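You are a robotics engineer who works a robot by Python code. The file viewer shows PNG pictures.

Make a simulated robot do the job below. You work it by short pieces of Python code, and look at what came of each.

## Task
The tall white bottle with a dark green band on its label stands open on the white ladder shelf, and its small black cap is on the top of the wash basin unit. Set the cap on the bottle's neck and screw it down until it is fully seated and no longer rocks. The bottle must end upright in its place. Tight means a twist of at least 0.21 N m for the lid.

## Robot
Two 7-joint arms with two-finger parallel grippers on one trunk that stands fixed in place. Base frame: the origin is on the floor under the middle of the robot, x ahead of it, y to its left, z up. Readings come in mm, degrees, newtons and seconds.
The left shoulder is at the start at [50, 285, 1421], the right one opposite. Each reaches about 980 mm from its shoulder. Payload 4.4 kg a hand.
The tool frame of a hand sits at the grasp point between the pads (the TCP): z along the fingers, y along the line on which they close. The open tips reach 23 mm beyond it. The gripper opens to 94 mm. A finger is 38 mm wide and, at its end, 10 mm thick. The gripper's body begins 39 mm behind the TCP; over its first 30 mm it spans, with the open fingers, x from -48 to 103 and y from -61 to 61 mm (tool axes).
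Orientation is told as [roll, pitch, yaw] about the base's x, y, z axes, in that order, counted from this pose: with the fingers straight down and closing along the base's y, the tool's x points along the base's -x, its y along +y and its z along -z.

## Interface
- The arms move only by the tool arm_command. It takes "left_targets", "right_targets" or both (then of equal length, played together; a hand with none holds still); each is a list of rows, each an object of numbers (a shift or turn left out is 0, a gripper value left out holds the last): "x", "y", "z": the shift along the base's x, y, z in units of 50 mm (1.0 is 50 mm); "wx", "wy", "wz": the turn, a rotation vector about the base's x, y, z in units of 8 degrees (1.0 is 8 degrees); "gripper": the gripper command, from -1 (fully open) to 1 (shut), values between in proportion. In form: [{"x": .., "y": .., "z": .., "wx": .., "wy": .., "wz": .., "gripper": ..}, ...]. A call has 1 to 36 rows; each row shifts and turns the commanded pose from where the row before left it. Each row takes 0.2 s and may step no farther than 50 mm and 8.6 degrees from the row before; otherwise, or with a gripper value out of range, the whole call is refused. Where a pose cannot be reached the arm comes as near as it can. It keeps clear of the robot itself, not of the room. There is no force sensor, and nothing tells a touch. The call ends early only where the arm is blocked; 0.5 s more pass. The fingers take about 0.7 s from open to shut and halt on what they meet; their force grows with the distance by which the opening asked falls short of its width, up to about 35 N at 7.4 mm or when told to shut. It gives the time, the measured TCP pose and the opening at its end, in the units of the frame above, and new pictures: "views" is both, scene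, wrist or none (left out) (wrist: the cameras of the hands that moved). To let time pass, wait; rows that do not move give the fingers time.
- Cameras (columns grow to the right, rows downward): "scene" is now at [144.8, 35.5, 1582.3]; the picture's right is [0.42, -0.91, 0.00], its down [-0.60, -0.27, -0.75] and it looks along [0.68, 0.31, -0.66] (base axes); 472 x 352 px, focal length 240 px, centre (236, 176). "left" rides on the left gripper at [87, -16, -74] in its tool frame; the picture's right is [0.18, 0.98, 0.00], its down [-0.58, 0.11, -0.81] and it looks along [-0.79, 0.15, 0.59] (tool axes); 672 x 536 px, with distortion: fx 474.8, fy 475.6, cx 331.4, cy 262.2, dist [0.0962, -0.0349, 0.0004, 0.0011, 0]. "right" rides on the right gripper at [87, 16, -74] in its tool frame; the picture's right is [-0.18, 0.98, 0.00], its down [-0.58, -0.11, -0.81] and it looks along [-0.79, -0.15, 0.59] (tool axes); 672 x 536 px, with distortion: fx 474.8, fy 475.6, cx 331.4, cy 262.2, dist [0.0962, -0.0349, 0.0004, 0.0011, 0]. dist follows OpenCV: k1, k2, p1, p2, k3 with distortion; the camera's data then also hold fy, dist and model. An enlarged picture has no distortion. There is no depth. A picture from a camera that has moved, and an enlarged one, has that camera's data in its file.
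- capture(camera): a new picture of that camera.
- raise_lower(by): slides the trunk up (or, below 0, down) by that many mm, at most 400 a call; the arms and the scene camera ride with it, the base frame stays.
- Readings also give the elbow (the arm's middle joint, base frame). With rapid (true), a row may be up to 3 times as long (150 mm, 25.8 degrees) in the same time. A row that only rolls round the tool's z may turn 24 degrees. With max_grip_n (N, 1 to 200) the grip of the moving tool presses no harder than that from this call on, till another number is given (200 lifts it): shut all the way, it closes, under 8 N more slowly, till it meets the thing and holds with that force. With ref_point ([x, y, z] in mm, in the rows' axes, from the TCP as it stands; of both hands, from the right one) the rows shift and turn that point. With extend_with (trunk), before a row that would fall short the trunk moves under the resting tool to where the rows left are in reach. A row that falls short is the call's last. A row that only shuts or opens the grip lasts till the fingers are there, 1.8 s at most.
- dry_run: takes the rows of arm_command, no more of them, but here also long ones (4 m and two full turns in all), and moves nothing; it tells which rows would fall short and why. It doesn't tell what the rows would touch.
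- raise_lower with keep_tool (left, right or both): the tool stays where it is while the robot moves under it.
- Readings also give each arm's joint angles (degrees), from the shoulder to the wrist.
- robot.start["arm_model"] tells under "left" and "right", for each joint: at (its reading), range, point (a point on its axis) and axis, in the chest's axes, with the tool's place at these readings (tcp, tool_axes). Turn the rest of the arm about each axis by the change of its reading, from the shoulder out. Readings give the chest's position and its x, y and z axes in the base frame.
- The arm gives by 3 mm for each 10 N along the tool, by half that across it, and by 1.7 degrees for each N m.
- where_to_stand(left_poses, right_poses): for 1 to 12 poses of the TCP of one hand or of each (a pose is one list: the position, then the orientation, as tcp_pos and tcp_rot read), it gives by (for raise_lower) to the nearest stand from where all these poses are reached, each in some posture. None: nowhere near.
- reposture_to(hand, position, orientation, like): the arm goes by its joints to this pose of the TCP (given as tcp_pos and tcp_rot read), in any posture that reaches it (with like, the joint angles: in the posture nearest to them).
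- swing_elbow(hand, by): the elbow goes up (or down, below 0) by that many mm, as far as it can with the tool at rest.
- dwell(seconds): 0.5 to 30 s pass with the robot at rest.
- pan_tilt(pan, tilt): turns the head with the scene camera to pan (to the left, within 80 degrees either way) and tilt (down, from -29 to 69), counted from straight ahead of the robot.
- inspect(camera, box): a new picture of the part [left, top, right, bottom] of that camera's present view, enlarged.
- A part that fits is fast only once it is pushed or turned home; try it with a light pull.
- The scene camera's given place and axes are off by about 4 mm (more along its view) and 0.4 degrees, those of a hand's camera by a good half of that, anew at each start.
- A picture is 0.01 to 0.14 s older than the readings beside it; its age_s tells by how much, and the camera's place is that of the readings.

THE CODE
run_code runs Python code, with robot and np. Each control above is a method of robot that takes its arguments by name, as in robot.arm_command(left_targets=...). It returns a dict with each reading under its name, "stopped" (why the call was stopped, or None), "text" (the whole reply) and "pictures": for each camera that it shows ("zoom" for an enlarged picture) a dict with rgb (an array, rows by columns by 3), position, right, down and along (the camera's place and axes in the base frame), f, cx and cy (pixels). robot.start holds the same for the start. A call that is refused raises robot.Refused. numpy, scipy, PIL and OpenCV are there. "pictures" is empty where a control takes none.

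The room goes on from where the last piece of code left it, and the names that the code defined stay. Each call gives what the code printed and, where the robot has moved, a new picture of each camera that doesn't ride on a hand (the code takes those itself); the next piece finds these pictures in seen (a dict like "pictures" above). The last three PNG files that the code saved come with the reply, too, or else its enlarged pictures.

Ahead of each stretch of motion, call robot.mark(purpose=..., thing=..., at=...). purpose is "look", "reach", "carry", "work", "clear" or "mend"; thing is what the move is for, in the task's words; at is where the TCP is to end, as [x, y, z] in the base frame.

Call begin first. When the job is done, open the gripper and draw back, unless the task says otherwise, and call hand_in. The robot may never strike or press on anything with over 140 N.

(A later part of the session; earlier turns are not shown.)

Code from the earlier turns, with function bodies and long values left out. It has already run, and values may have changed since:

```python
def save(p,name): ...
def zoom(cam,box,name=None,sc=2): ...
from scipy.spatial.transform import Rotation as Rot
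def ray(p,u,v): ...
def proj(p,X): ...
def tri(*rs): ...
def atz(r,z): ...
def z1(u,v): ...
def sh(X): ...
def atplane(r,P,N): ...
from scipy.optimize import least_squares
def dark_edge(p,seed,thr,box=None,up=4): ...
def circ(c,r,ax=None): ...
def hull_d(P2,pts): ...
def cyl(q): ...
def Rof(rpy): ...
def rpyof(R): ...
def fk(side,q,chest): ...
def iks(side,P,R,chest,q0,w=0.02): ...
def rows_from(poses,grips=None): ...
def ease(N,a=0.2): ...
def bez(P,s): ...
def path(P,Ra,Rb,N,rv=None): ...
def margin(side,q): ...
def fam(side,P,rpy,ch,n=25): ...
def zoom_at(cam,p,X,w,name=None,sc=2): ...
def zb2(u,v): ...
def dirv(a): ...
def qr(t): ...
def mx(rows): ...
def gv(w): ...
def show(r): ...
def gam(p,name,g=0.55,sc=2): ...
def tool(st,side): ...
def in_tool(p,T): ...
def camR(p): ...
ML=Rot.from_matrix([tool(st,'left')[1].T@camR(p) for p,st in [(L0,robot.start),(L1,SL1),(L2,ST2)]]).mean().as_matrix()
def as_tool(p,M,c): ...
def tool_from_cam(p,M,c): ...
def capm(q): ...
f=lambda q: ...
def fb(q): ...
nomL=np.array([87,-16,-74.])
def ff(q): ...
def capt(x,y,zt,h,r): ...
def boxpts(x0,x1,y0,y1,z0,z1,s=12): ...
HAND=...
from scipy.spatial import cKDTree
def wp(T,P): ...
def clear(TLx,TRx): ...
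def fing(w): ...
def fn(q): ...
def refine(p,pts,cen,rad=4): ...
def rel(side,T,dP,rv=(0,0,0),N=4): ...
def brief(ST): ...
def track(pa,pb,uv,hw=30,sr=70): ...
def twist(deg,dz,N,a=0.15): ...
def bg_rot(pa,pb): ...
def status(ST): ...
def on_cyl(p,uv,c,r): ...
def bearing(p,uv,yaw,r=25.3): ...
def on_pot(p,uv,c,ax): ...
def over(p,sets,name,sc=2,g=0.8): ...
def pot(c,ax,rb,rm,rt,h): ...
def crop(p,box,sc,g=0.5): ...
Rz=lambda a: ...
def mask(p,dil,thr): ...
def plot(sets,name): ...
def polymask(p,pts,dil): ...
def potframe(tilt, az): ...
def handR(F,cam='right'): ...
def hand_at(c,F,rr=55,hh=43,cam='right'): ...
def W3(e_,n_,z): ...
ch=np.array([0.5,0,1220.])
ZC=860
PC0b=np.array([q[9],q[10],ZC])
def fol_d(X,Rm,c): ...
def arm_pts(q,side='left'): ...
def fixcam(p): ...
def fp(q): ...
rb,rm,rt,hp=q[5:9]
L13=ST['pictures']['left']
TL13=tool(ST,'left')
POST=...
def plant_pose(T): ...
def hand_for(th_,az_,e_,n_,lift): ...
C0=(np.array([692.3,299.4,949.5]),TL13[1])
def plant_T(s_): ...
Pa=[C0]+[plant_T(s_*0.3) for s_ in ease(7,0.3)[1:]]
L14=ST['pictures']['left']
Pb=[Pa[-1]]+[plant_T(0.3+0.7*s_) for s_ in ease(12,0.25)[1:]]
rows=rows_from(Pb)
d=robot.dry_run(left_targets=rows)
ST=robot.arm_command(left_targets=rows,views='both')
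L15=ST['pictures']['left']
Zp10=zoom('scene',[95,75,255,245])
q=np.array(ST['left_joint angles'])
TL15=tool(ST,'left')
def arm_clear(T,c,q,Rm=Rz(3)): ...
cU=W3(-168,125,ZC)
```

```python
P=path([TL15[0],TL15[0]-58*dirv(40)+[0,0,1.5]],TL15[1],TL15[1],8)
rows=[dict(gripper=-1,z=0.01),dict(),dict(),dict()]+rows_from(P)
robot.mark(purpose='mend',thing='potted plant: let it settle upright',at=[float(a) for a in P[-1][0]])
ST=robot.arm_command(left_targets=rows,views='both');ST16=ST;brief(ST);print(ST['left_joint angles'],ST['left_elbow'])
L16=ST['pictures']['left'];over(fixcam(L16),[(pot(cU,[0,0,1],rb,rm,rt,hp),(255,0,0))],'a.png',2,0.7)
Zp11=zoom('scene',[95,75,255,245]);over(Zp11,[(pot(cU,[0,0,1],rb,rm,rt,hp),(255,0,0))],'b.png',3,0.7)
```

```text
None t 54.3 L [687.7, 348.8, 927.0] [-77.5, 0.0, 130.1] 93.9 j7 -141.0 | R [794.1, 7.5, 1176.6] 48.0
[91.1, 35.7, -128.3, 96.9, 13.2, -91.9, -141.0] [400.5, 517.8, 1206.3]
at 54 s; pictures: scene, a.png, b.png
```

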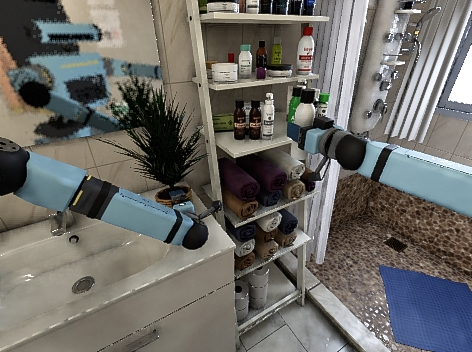

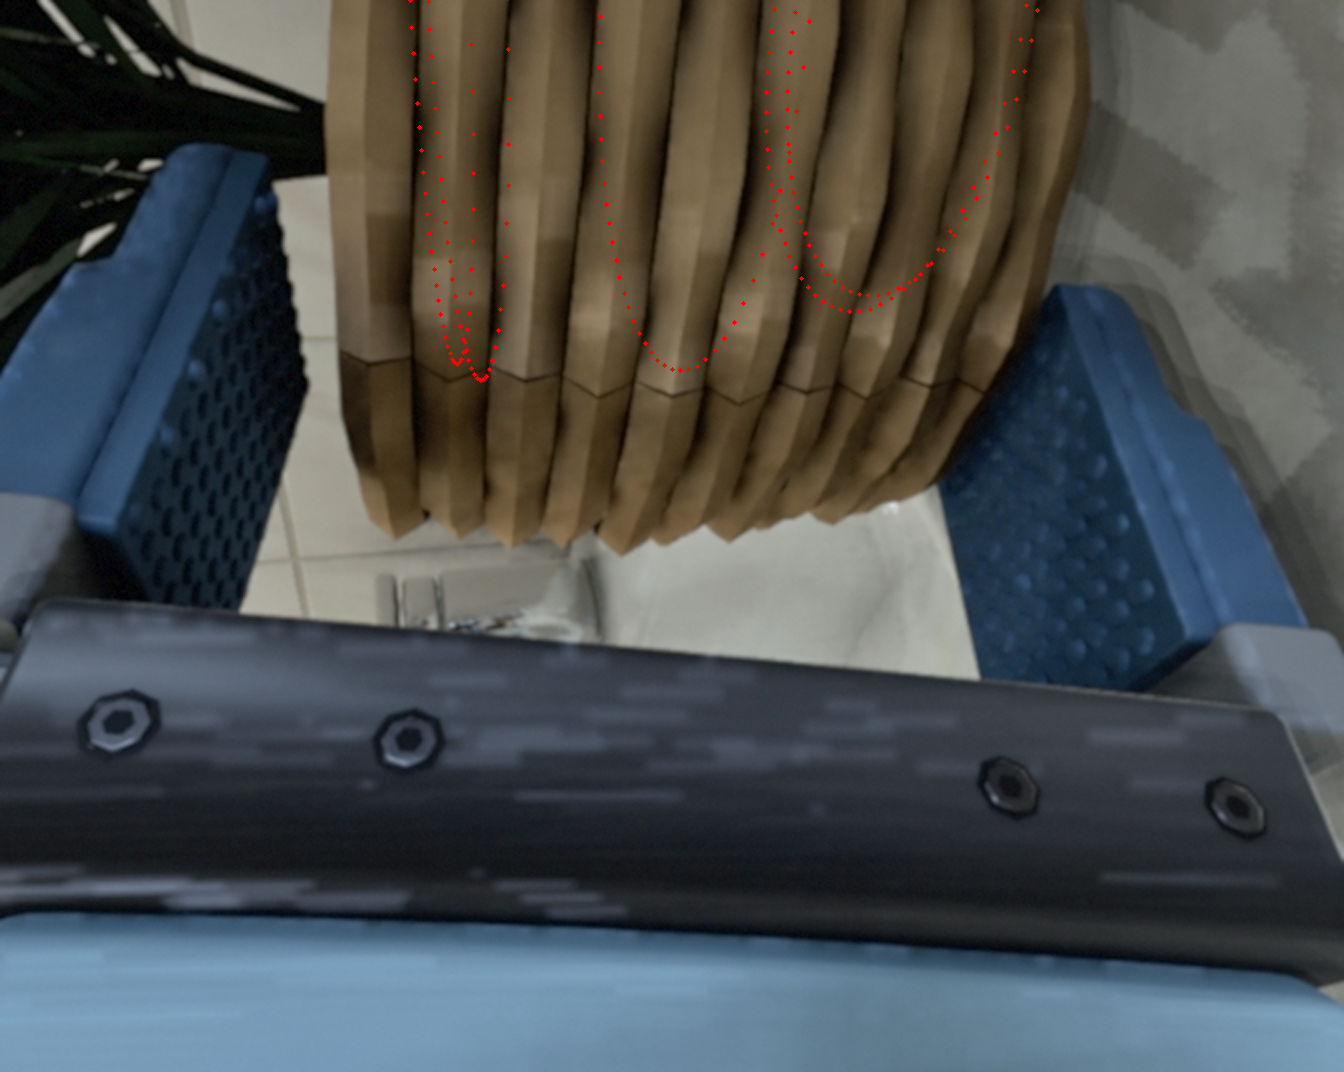

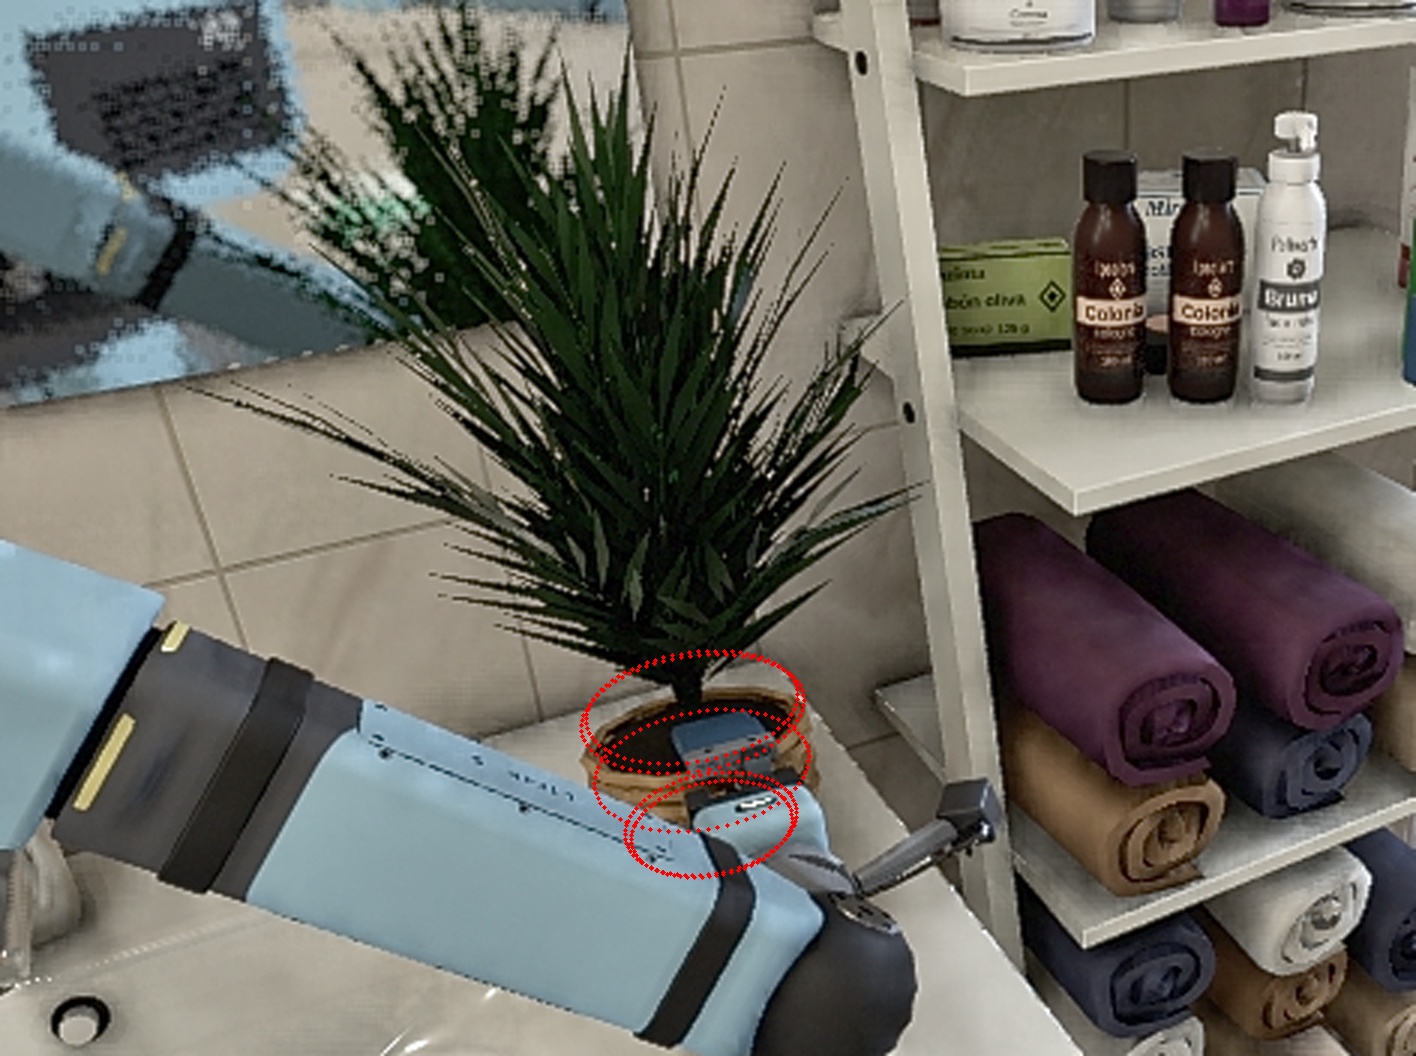

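```python
TL16=tool(ST,'left');Tc16=tool_from_cam(L16,ML,nomL);print(TL16[0],Tc16[0])
e16=np.array([(333,2),(325,130),(333,280),(342,412),(362,510),(394,541),(510,549),(622,556),(730,543),(830,524),(900,503),(940,483),(985,390),(1045,285),(1078,150),(1090,85),(1086,2)])/2
Zp12=zoom('scene',[140,170,210,222]);gam(Zp12,'a.png',0.7,3)
L16c=fixcam(L16)
s11=np.array([(584,760),(590,735),(620,710),(680,692),(740,688),(785,702),(810,735),(820,775)])/3
def fitpot(obs,x0,upright=False,zw=.3):
    def f(q):
        A=pot(q[:3],[q[3],q[4],1],rb,rm,rt,hp)
        return np.concatenate([hull_d(proj(p,A),E)*w for p,E,w in obs]+[[(A[:,2].min()-ZC)*zw]]+([q[3:5]*300] if upright else []))
    s=least_squares(f,x0);q=s.x;a=np.array([q[3],q[4],1]);a/=np.linalg.norm(a)
    print('pot',q[:3],sh(q[:3]),'tilt',round(np.degrees(np.arccos(a[2])),1),'az',round(np.degrees(np.arctan2(a[1],a[0]))),'res',round(np.std(s.fun),2),'lowest',pot(q[:3],a,rb,rm,rt,hp)[:,2].min());return q[:3],a
c16,a16=fitpot([(L16c,e16,.5),(Zp11,s11,.6)],[735,385,866,.1,.1])
print('in tool: bottom centre',Tc16[1].T@(c16-Tc16[0]),'axis',Tc16[1].T@a16)
over(L16c,[(pot(c16,a16,rb,rm,rt,hp),(255,0,0))],'b.png',2,0.7)
Zq5=zoom('left',[420,60,660,252]);gam(Zq5,'c.png',0.6)
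```

```text
[687.7 348.8 927. ] [687.53 349.83 926.09]
pot [723.41 383.96 868.57] [-178.09   78.94  868.57] tilt 12.4 az 40 res 0.97 lowest 858.9061369693613
in tool: bottom centre [-3.01 45.35 60.79] axis [-0. -1. -0.]
at 54 s; pictures: a.png, b.png, c.png
```

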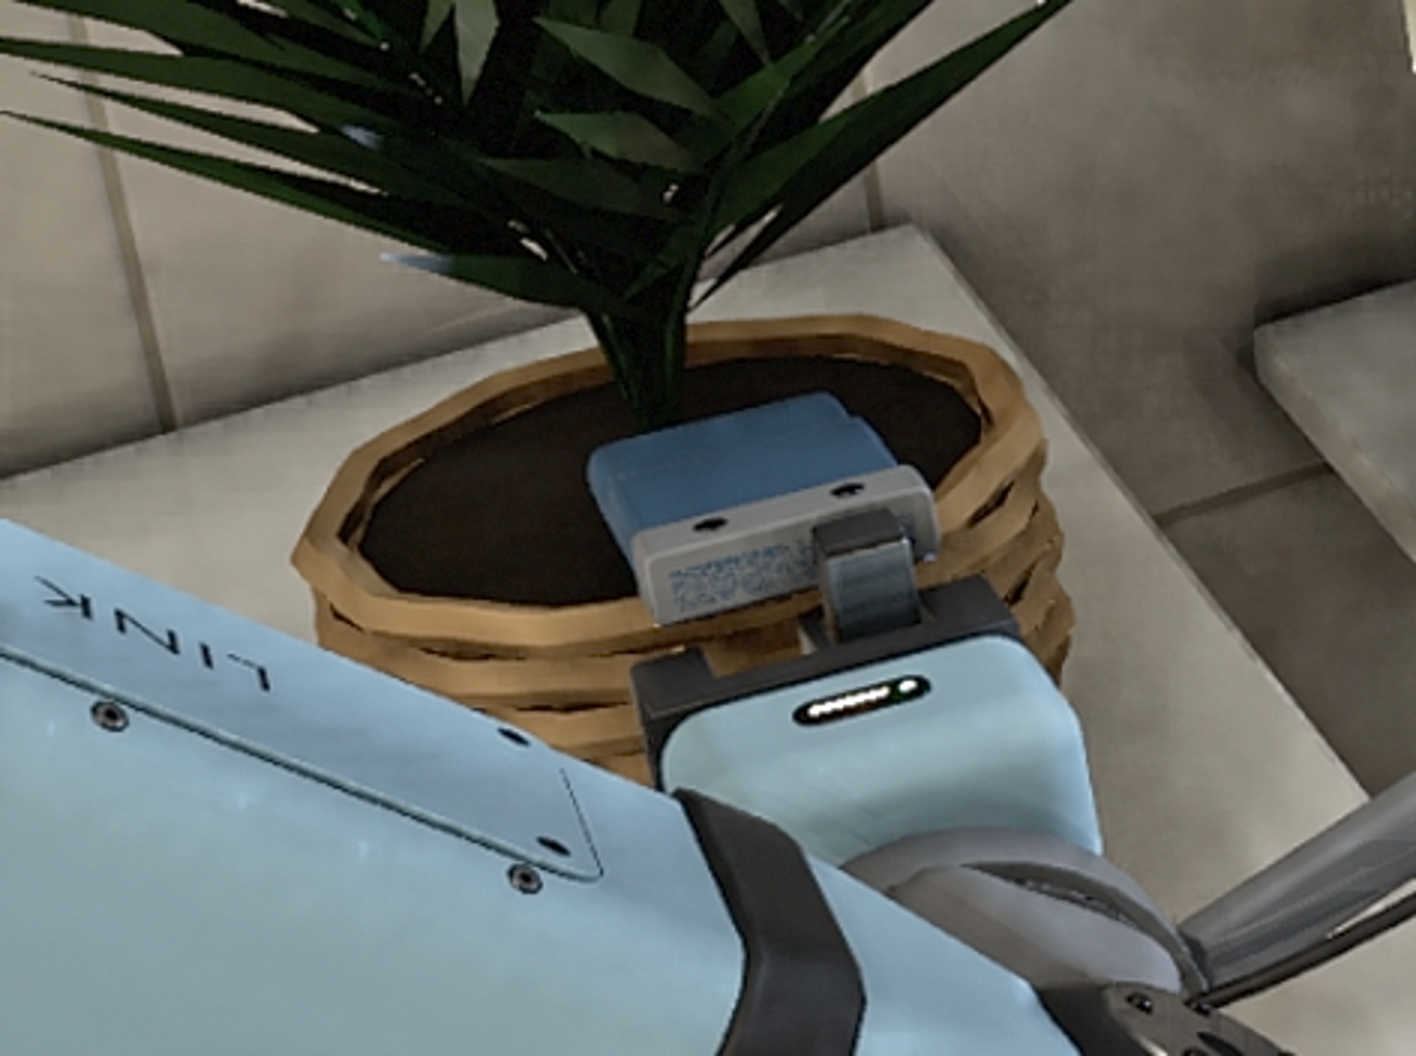

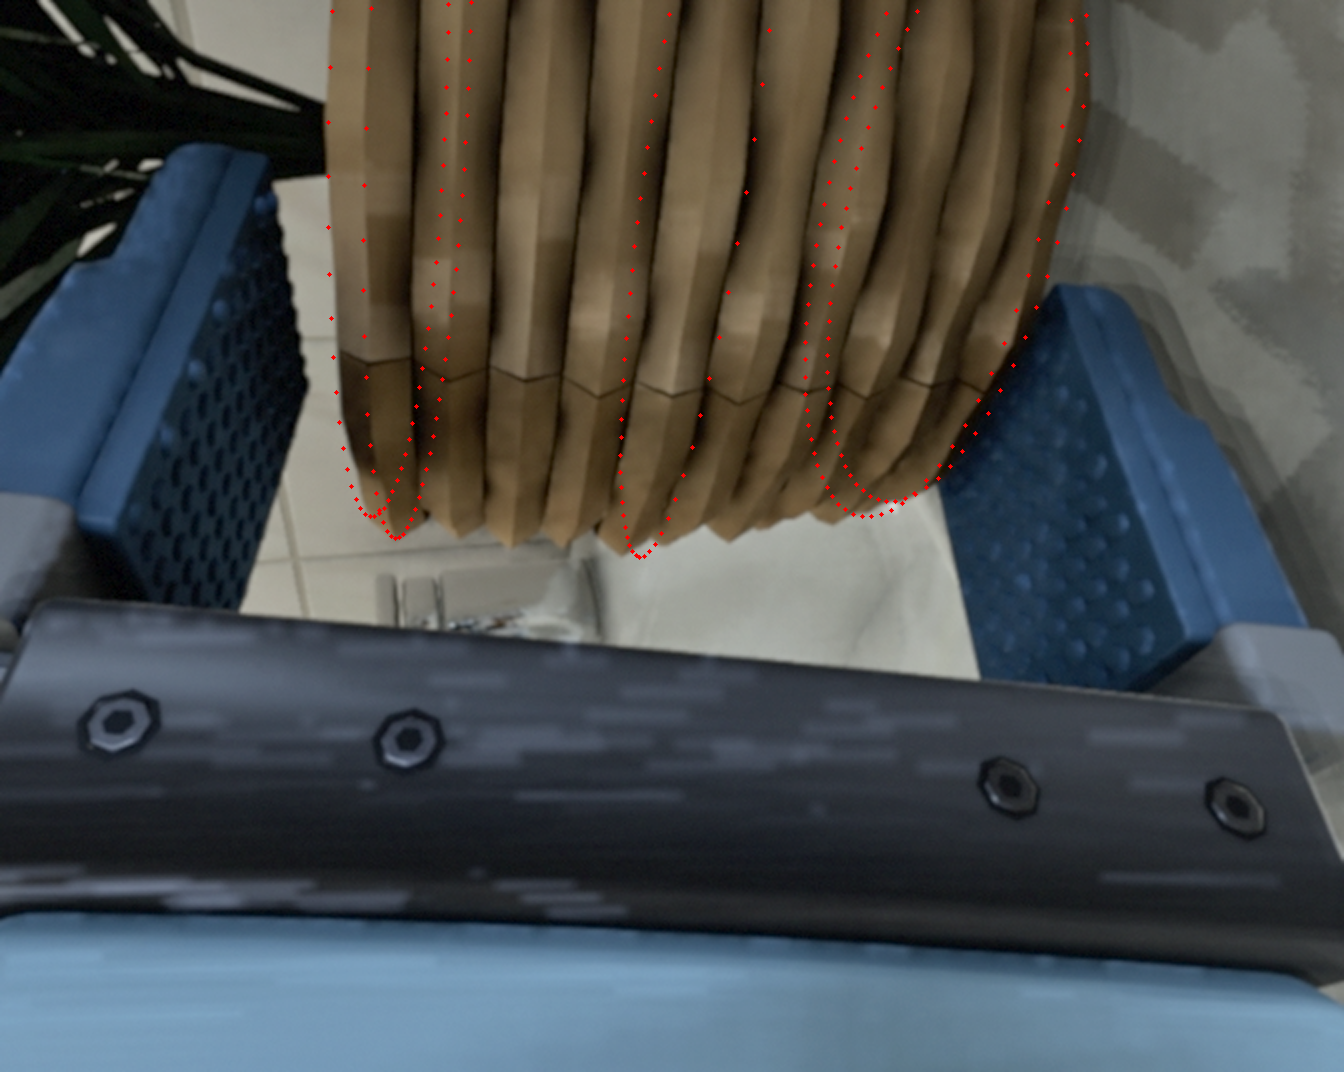

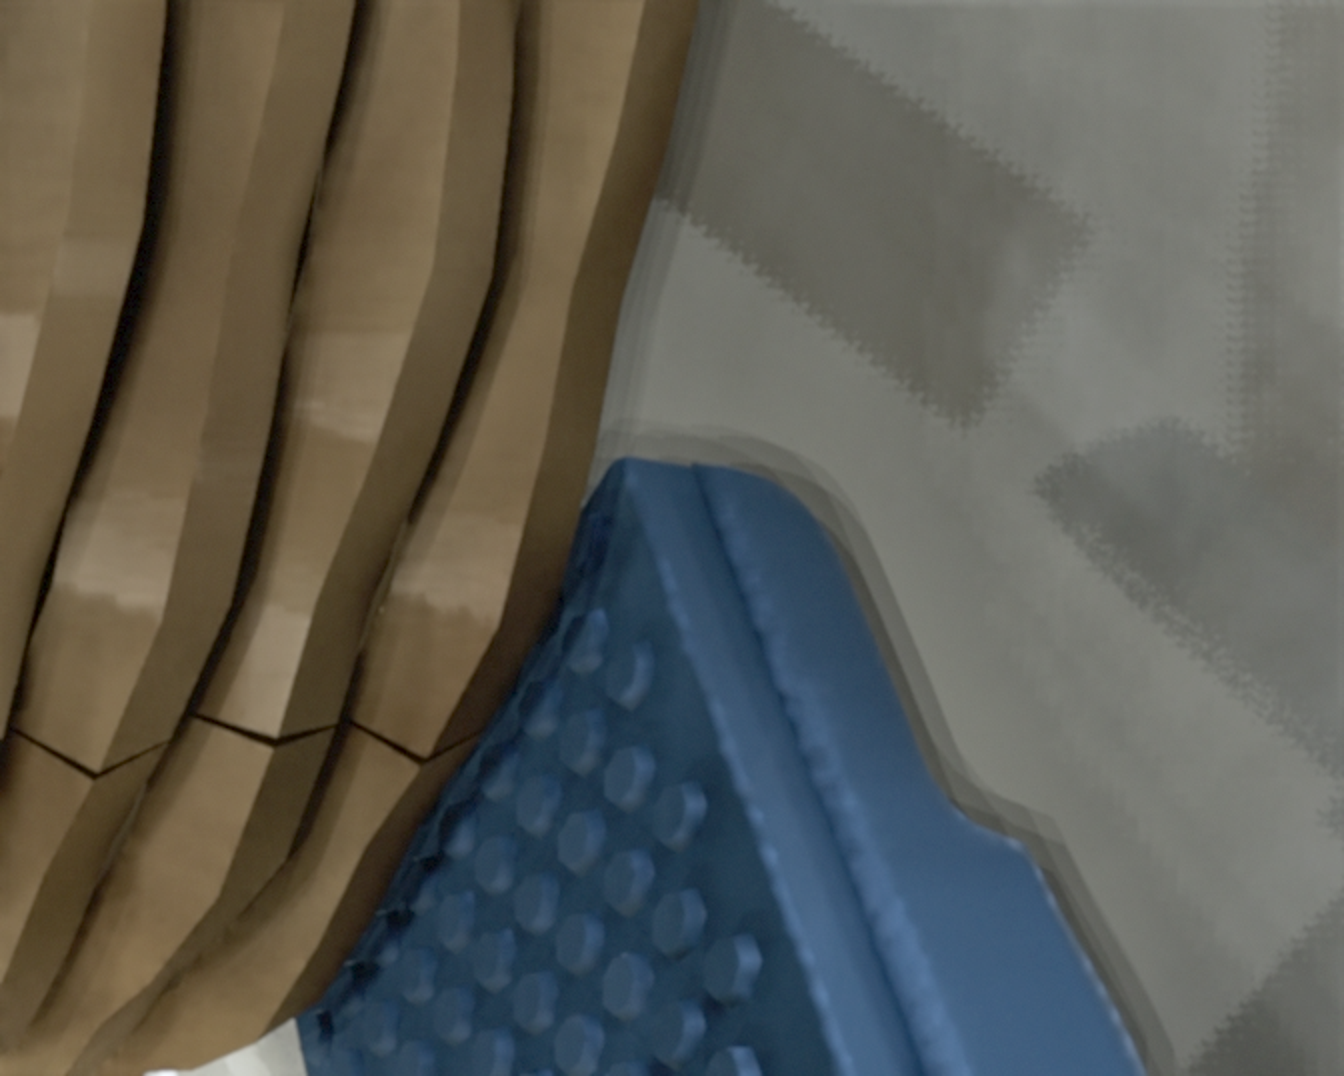

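```python
P0=(TL16[0]+Tc16[0])/2;tipL=np.array([0,47,23.])
tip0=P0+TL16[1]@tipL;print(tip0)
def strip(phi,back,zt):
    R=handR(potframe(phi,40));t=tip0-back*dirv(40);t[2]=zt;return (t-R@tipL,R)
Ps=[(P0,TL16[1]),strip(14.5,0.5,tip0[2]-1),strip(18,2,tip0[2]-3),strip(21.5,4,871.2),strip(24,8,870.6),strip(24.5,14,870.5),strip(24.5,21,870.5),strip(24.5,28,870.5),strip(24.5,32,870.5)]
rows=rows_from(Ps);d=robot.dry_run(left_targets=rows);print(mx(rows),d['text'])
qq,a,h,el=arm_clear(Ps[-1],W3(-176,80,ZC),np.array(ST['left_joint angles']));print('arm clearance when upright',a,h)
robot.mark(purpose='mend',thing='potted plant: let it settle upright',at=[float(a) for a in Ps[-1][0]])
if a>5:
    ST=robot.arm_command(left_targets=rows,views='both');ST17=ST;brief(ST);print(Ps[-1][0],ST['left_joint angles'],ST['left_elbow'])
    L17=ST['pictures']['left'];over(fixcam(L17),[(pot(W3(-178,79,ZC),[0,0,1],rb,rm,rt,hp),(255,0,0))],'a.png',2,0.7)
    Zp13=zoom('scene',[95,75,255,245]);over(Zp13,[(pot(W3(-178,79,ZC),[0,0,1],rb,rm,rt,hp),(255,0,0))],'b.png',3,0.7)
```

```text
[697.01 357.23 875.68]
(np.float64(7.000000000000038), np.float64(3.5000000000000027)) every row is in reach
arm clearance when upright 12 8
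None t 56.9 L [671.0, 335.6, 922.5] [-65.6, 0.0, 129.8] 93.5 j7 -144.4 | R [794.3, 8.3, 1178.5] 48.0
[671.39 335.73 922.81] [91.7, 37.9, -124.7, 100.4, 22.2, -87.0, -144.4] [390.8, 531.2, 1211.9]
at 57 s; pictures: scene, a.png, b.png
```

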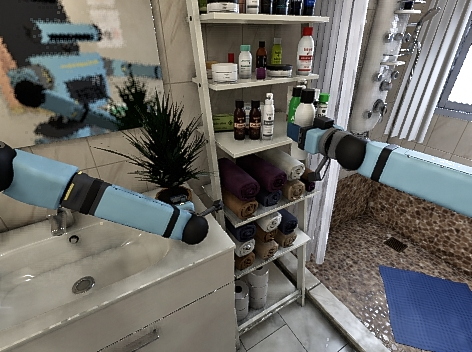

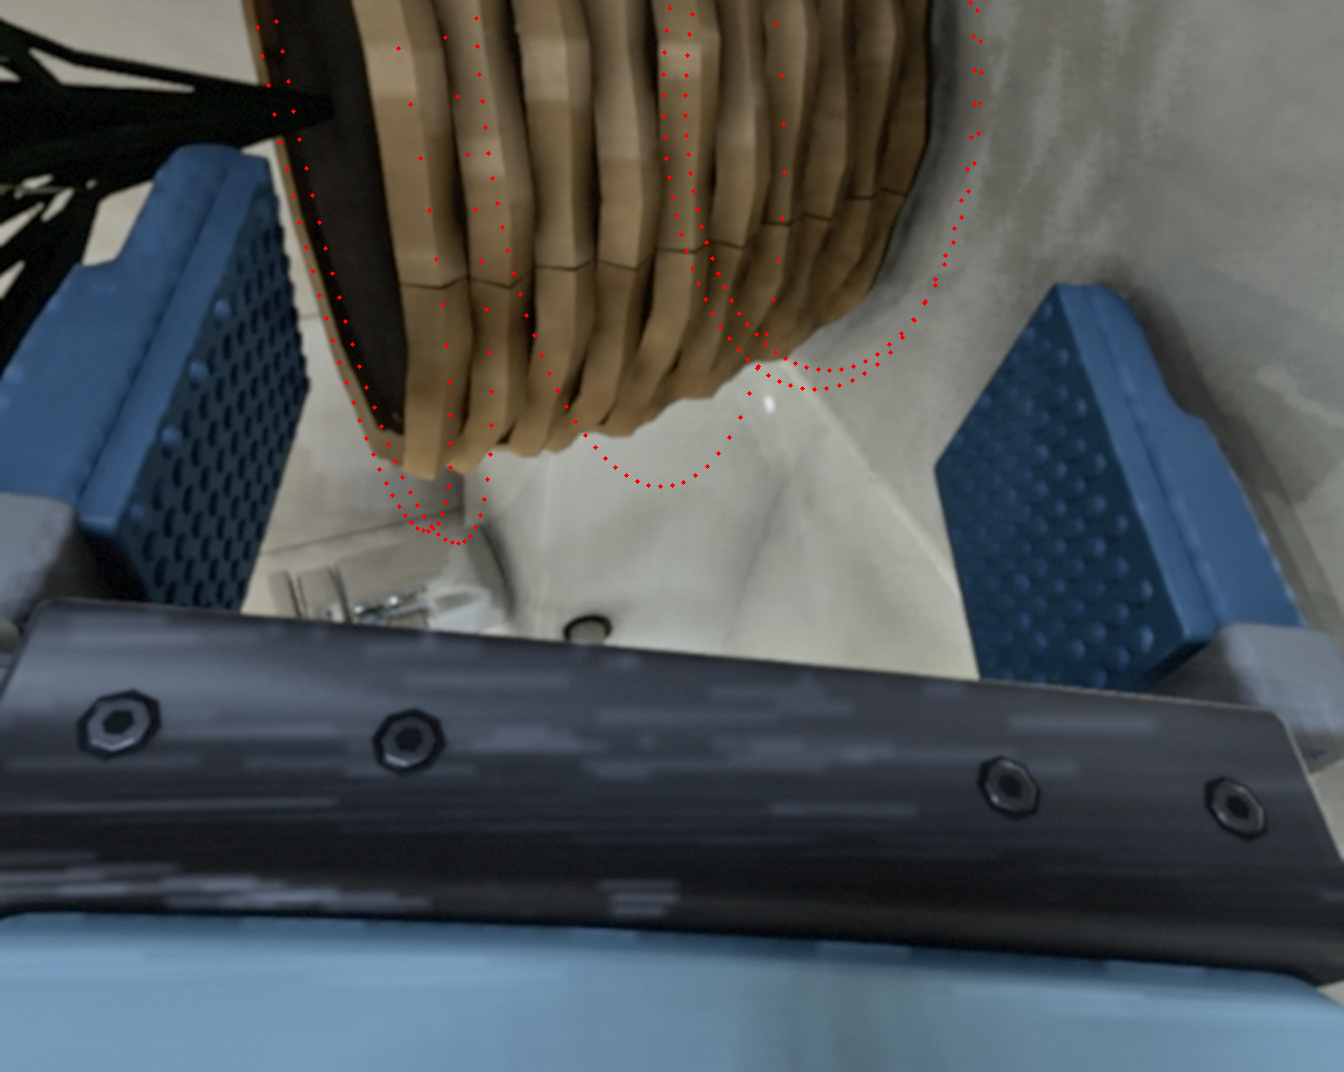

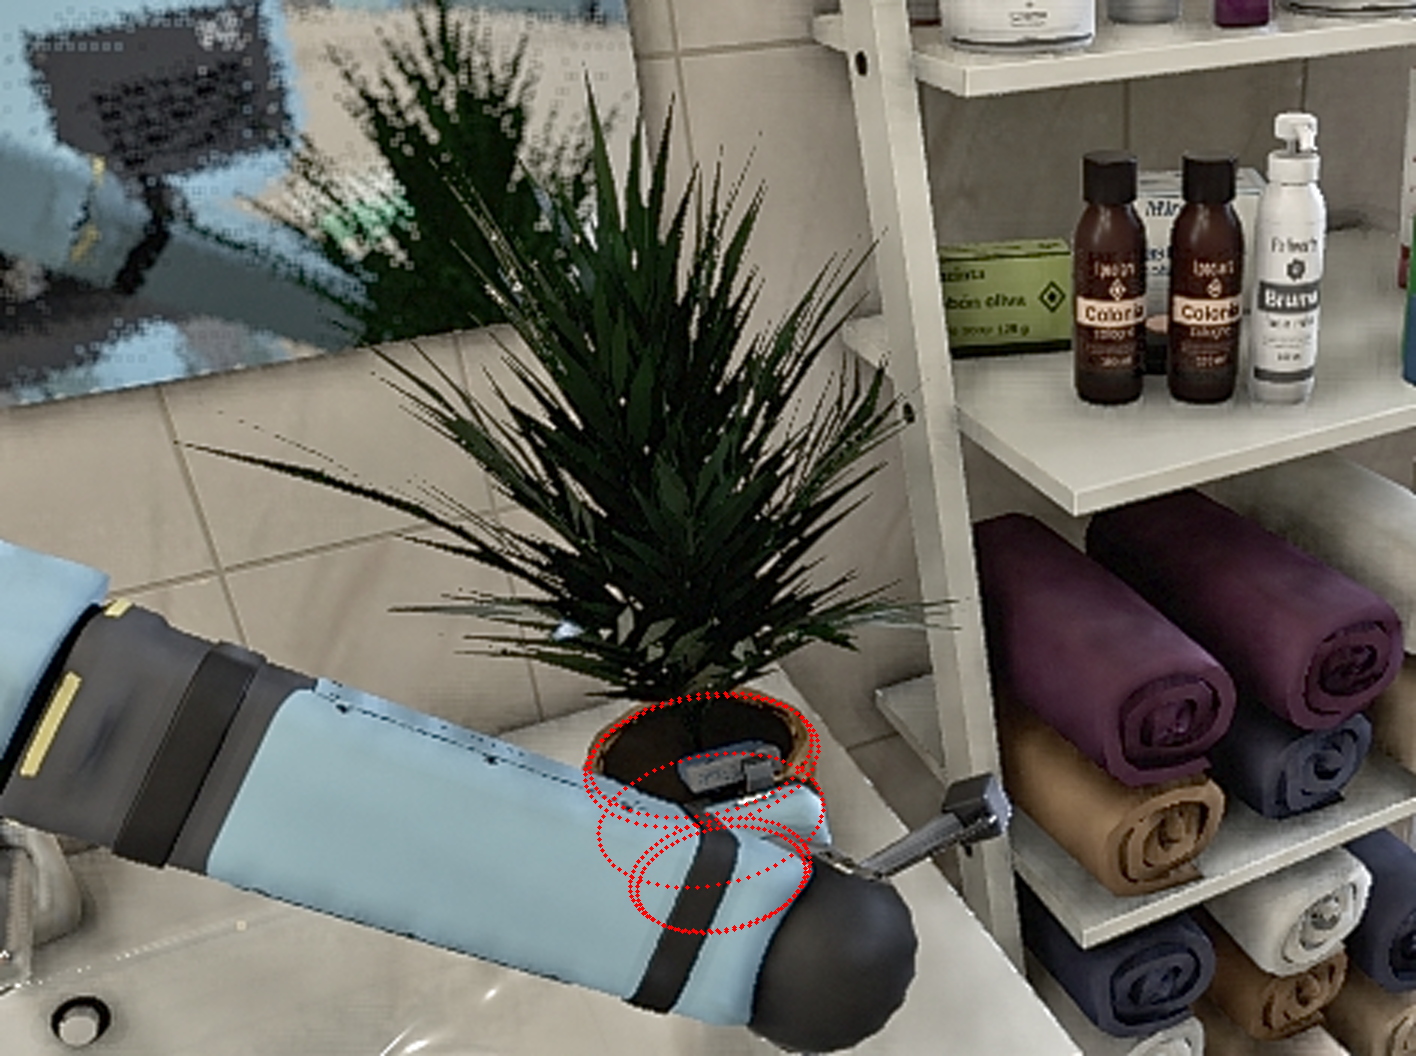

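```python
TL17=tool(ST,'left');Tc17=tool_from_cam(L17,ML,nomL);L17c=fixcam(L17);print(TL17[0],Tc17[0])
e17=np.array([(243,2),(275,130),(320,300),(365,420),(385,455),(420,479),(465,472),(530,457),(630,435),(705,398),(785,358),(860,303),(900,210),(928,135),(933,10)])/2
Zp14=zoom('scene',[140,170,210,222]);gam(Zp14,'a.png',0.7,3)
s13=np.array([(588,765),(600,735),(640,708),(700,695),(760,695),(795,710),(815,745)])/3
c17,a17=fitpot([(L17c,e17,.5),(Zp13,s13,.4)],[735,385,860,0,0])
c17,a17=fitpot([(L17c,e17,.5),(Zp13,s13,.4)],[735,385,860,0,0],True)
for uv in[(405,285),(660,248),(880,192)]:
    v=on_pot(L17c,(uv[0]/2,uv[1]/2),c17,np.array([0,0,1.]));print('seam',v,np.degrees(np.arctan2(v[1],v[0])))
over(L17c,[(pot(c17,a17,rb,rm,rt,hp),(255,0,0))],'b.png',2,0.7)
print(sh(PC0b),'hand',sh(TL17[0]))
```

```text
[671.  335.6 922.5] [671.82 335.45 922.6 ]
pot [733.01 392.9  859.17] [-177.48   92.04  859.17] tilt 0.6 az -51 res 0.7 lowest 858.7102136054023
pot [733.31 392.12 859.5 ] [-176.71   91.69  859.5 ] tilt 0.0 az -15 res 0.69 lowest 859.4710777043005
seam [-32.48 -37.25  84.16] -131.08895555236793
seam [-32.95 -41.9   50.05] -128.18365639858052
seam [-28.98 -38.1    9.18] -127.25173932899165
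[-173.44  209.95  860.  ] hand [-181.77    7.72  922.5 ]
at 57 s; pictures: a.png, b.png
```

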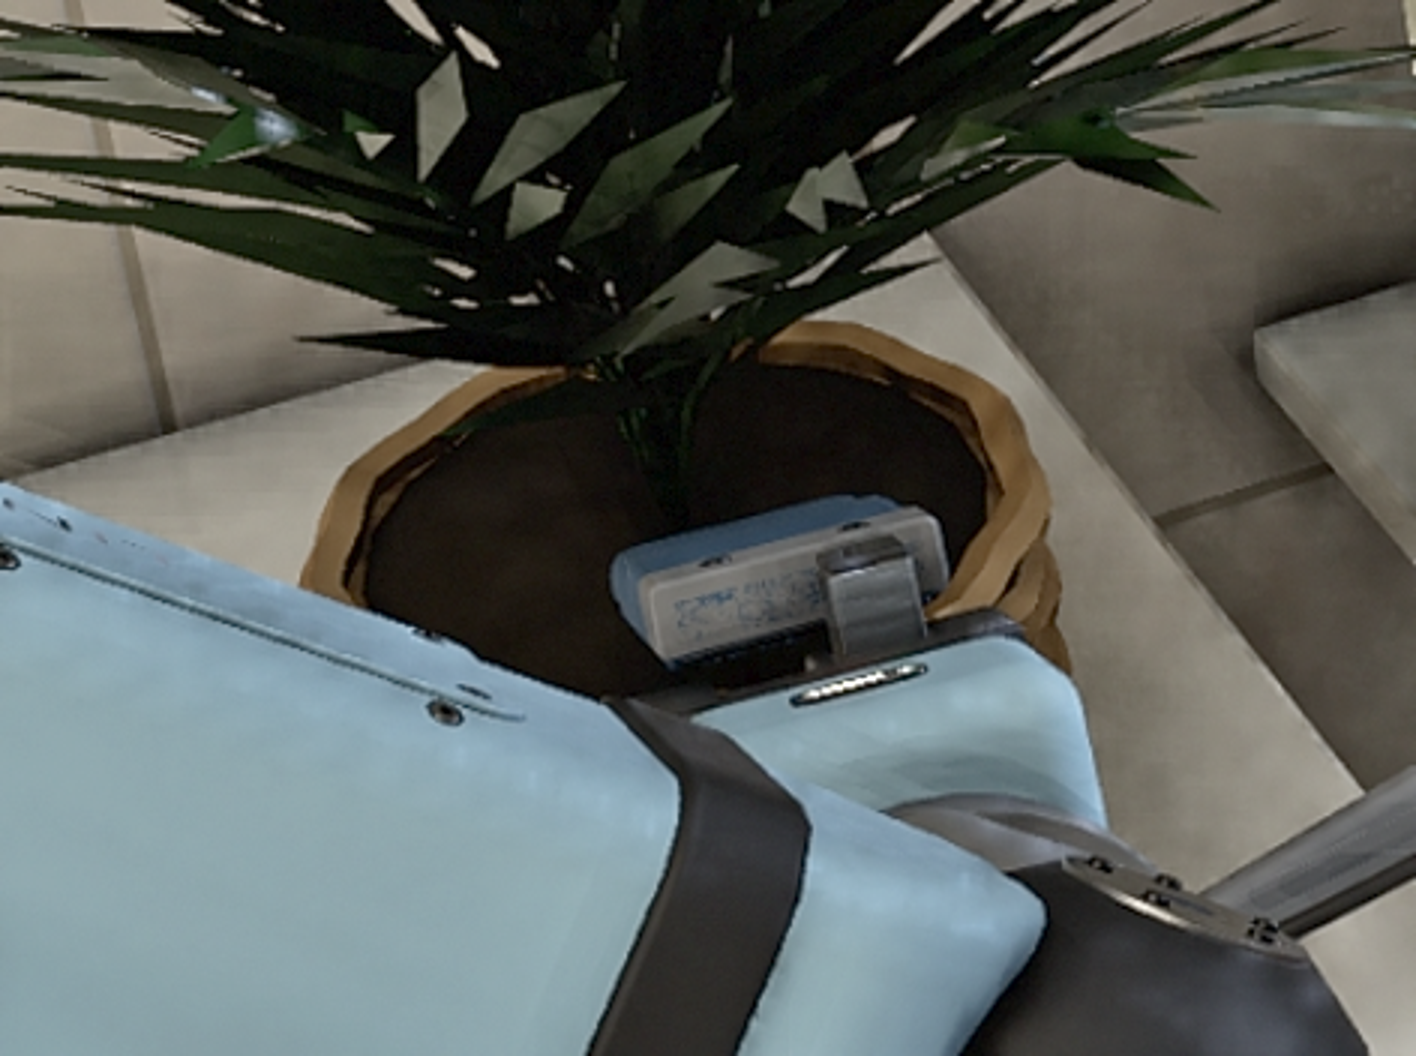

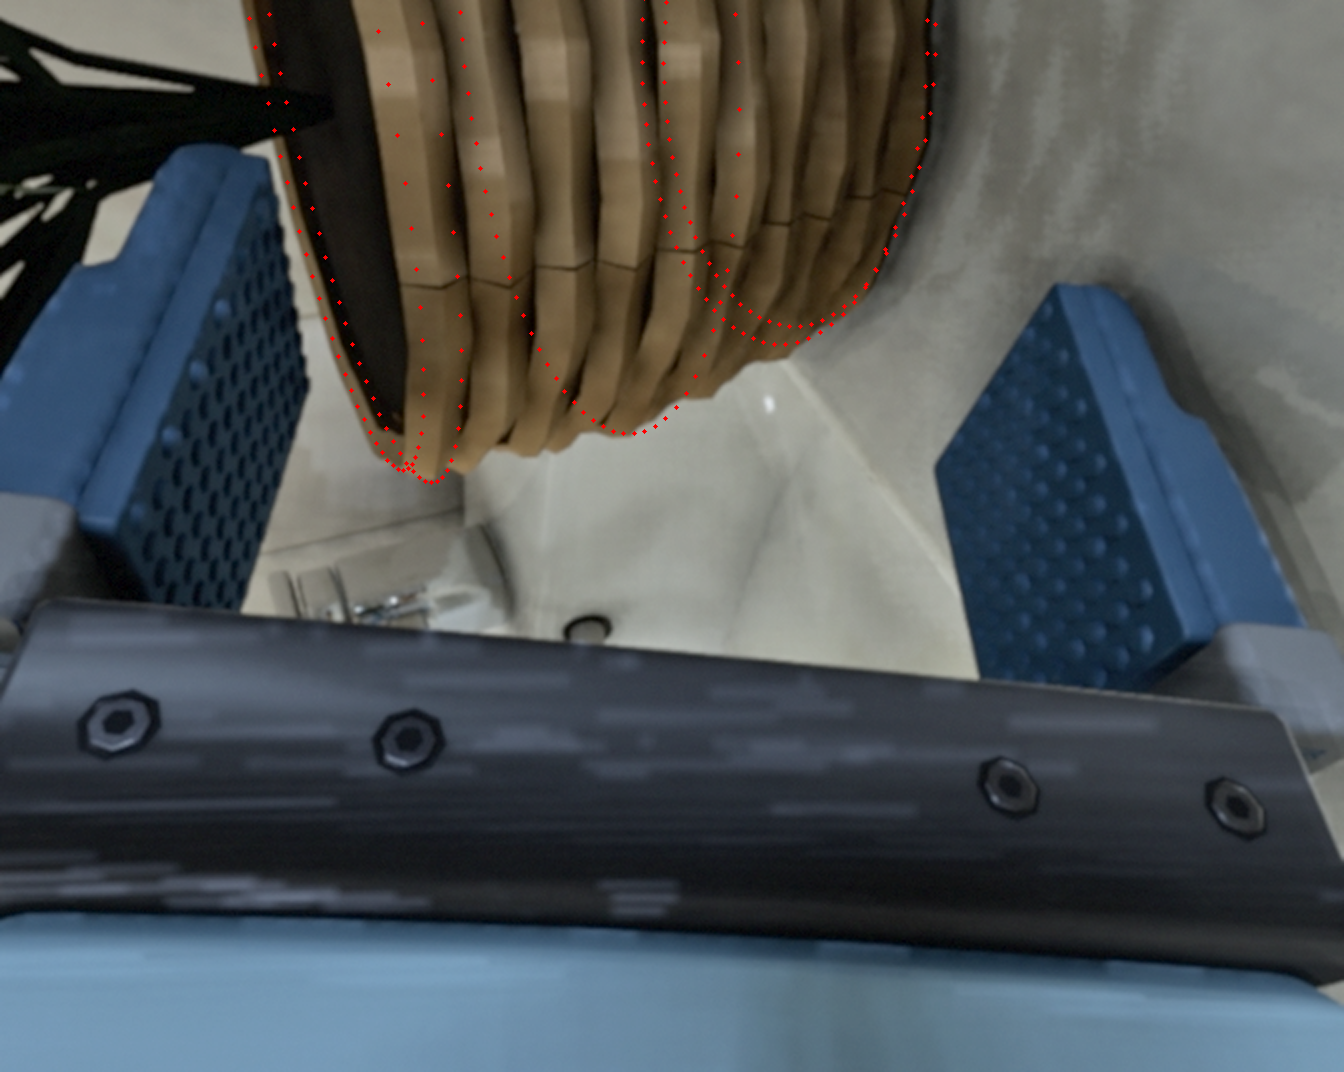

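```python
AZ=43.6;Rp=handR(potframe(25,AZ));dv=dirv(AZ);cz=np.array([c17[0],c17[1],ZC])
P0=(TL17[0]+Tc17[0])/2
def pp(r,h): return (cz-r*dv+[0,0,h],Rp)
Rm_=Rot.from_rotvec(Rot.from_matrix(Rp@TL17[1].T).as_rotvec()*0.5).as_matrix()@TL17[1]
Pq=[(P0,TL17[1]),(P0-10*dirv(40),TL17[1]),(P0-22*dirv(41)+[0,0,0],Rm_),pp(112,63),pp(113,62),pp(112,59),pp(109,54),pp(104,48),pp(98,44.5),pp(92,44)]
gq=[None,None,None,gv(70),gv(40),gv(10),1,None,None]
Pq+=[pp(r,44) for r in 92-np.cumsum([6,6,7,8,9,10,10,10,10,10,9,8,7,5,3])]
gq+=[None]*15
print('end r',(cz-Pq[-1][0])[:2]@dv[:2],'pot n to be',92+82+(Pq[-1][0]-cz)@dv)
q=np.array(ST['left_joint angles'])
for i in (0,3,6,9,14,19,24):
    r_=(cz-Pq[i][0])@dv;c=cz+dv*max(0,82-r_);qq,a,h,el=arm_clear(Pq[i],c,q,Rz(6));print(i,'arm',a,'hand',h,'post',round(cKDTree(POST).query(wp(Pq[i],HAND))[0].min()))
rows=rows_from(Pq,gq);d=robot.dry_run(left_targets=rows);print(mx(rows),d['text'])
robot.mark(purpose='mend',thing='potted plant: push it back to its place',at=[float(a) for a in Pq[-1][0]])
if 'every row is in reach' in d['text']:
    ST=robot.arm_command(left_targets=rows,max_grip_n=15,views='both');ST18=ST;brief(ST);print(Pq[-1][0],ST['left_joint angles'],ST['left_elbow'])
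    L18=ST['pictures']['left'];over(fixcam(L18),[(pot(PC0b,[0,0,1],rb,rm,rt,hp),(255,0,0))],'a.png',2,0.7)
    Zp15=zoom('scene',[95,75,255,245]);over(Zp15,[(pot(PC0b,[0,0,1],rb,rm,rt,hp),(255,0,0))],'b.png',3,0.7)
```

```text
end r -26.000000000000043 pot n to be 200.00000000000006
0 arm 19 hand 14 post 110
3 arm 23 hand 30 post 115
6 arm 25 hand 36 post 120
9 arm 23 hand 33 post 122
14 arm 30 hand 28 post 108
19 arm 45 hand 28 post 69
24 arm 55 hand 28 post 45
(np.float64(12.00279193067955), np.float64(1.9235298301441353)) every row is in reach
None t 62.1 L [751.2, 407.9, 905.0] [-64.9, -0.2, 133.6] 0.0 j7 -149.0 | R [794.1, 8.2, 1178.7] 48.0
[752.14 410.05 904.  ] [89.0, 37.1, -123.9, 82.5, 24.3, -74.7, -149.0] [392.5, 523.1, 1197.5]
at 62 s; pictures: scene, a.png, b.png
```

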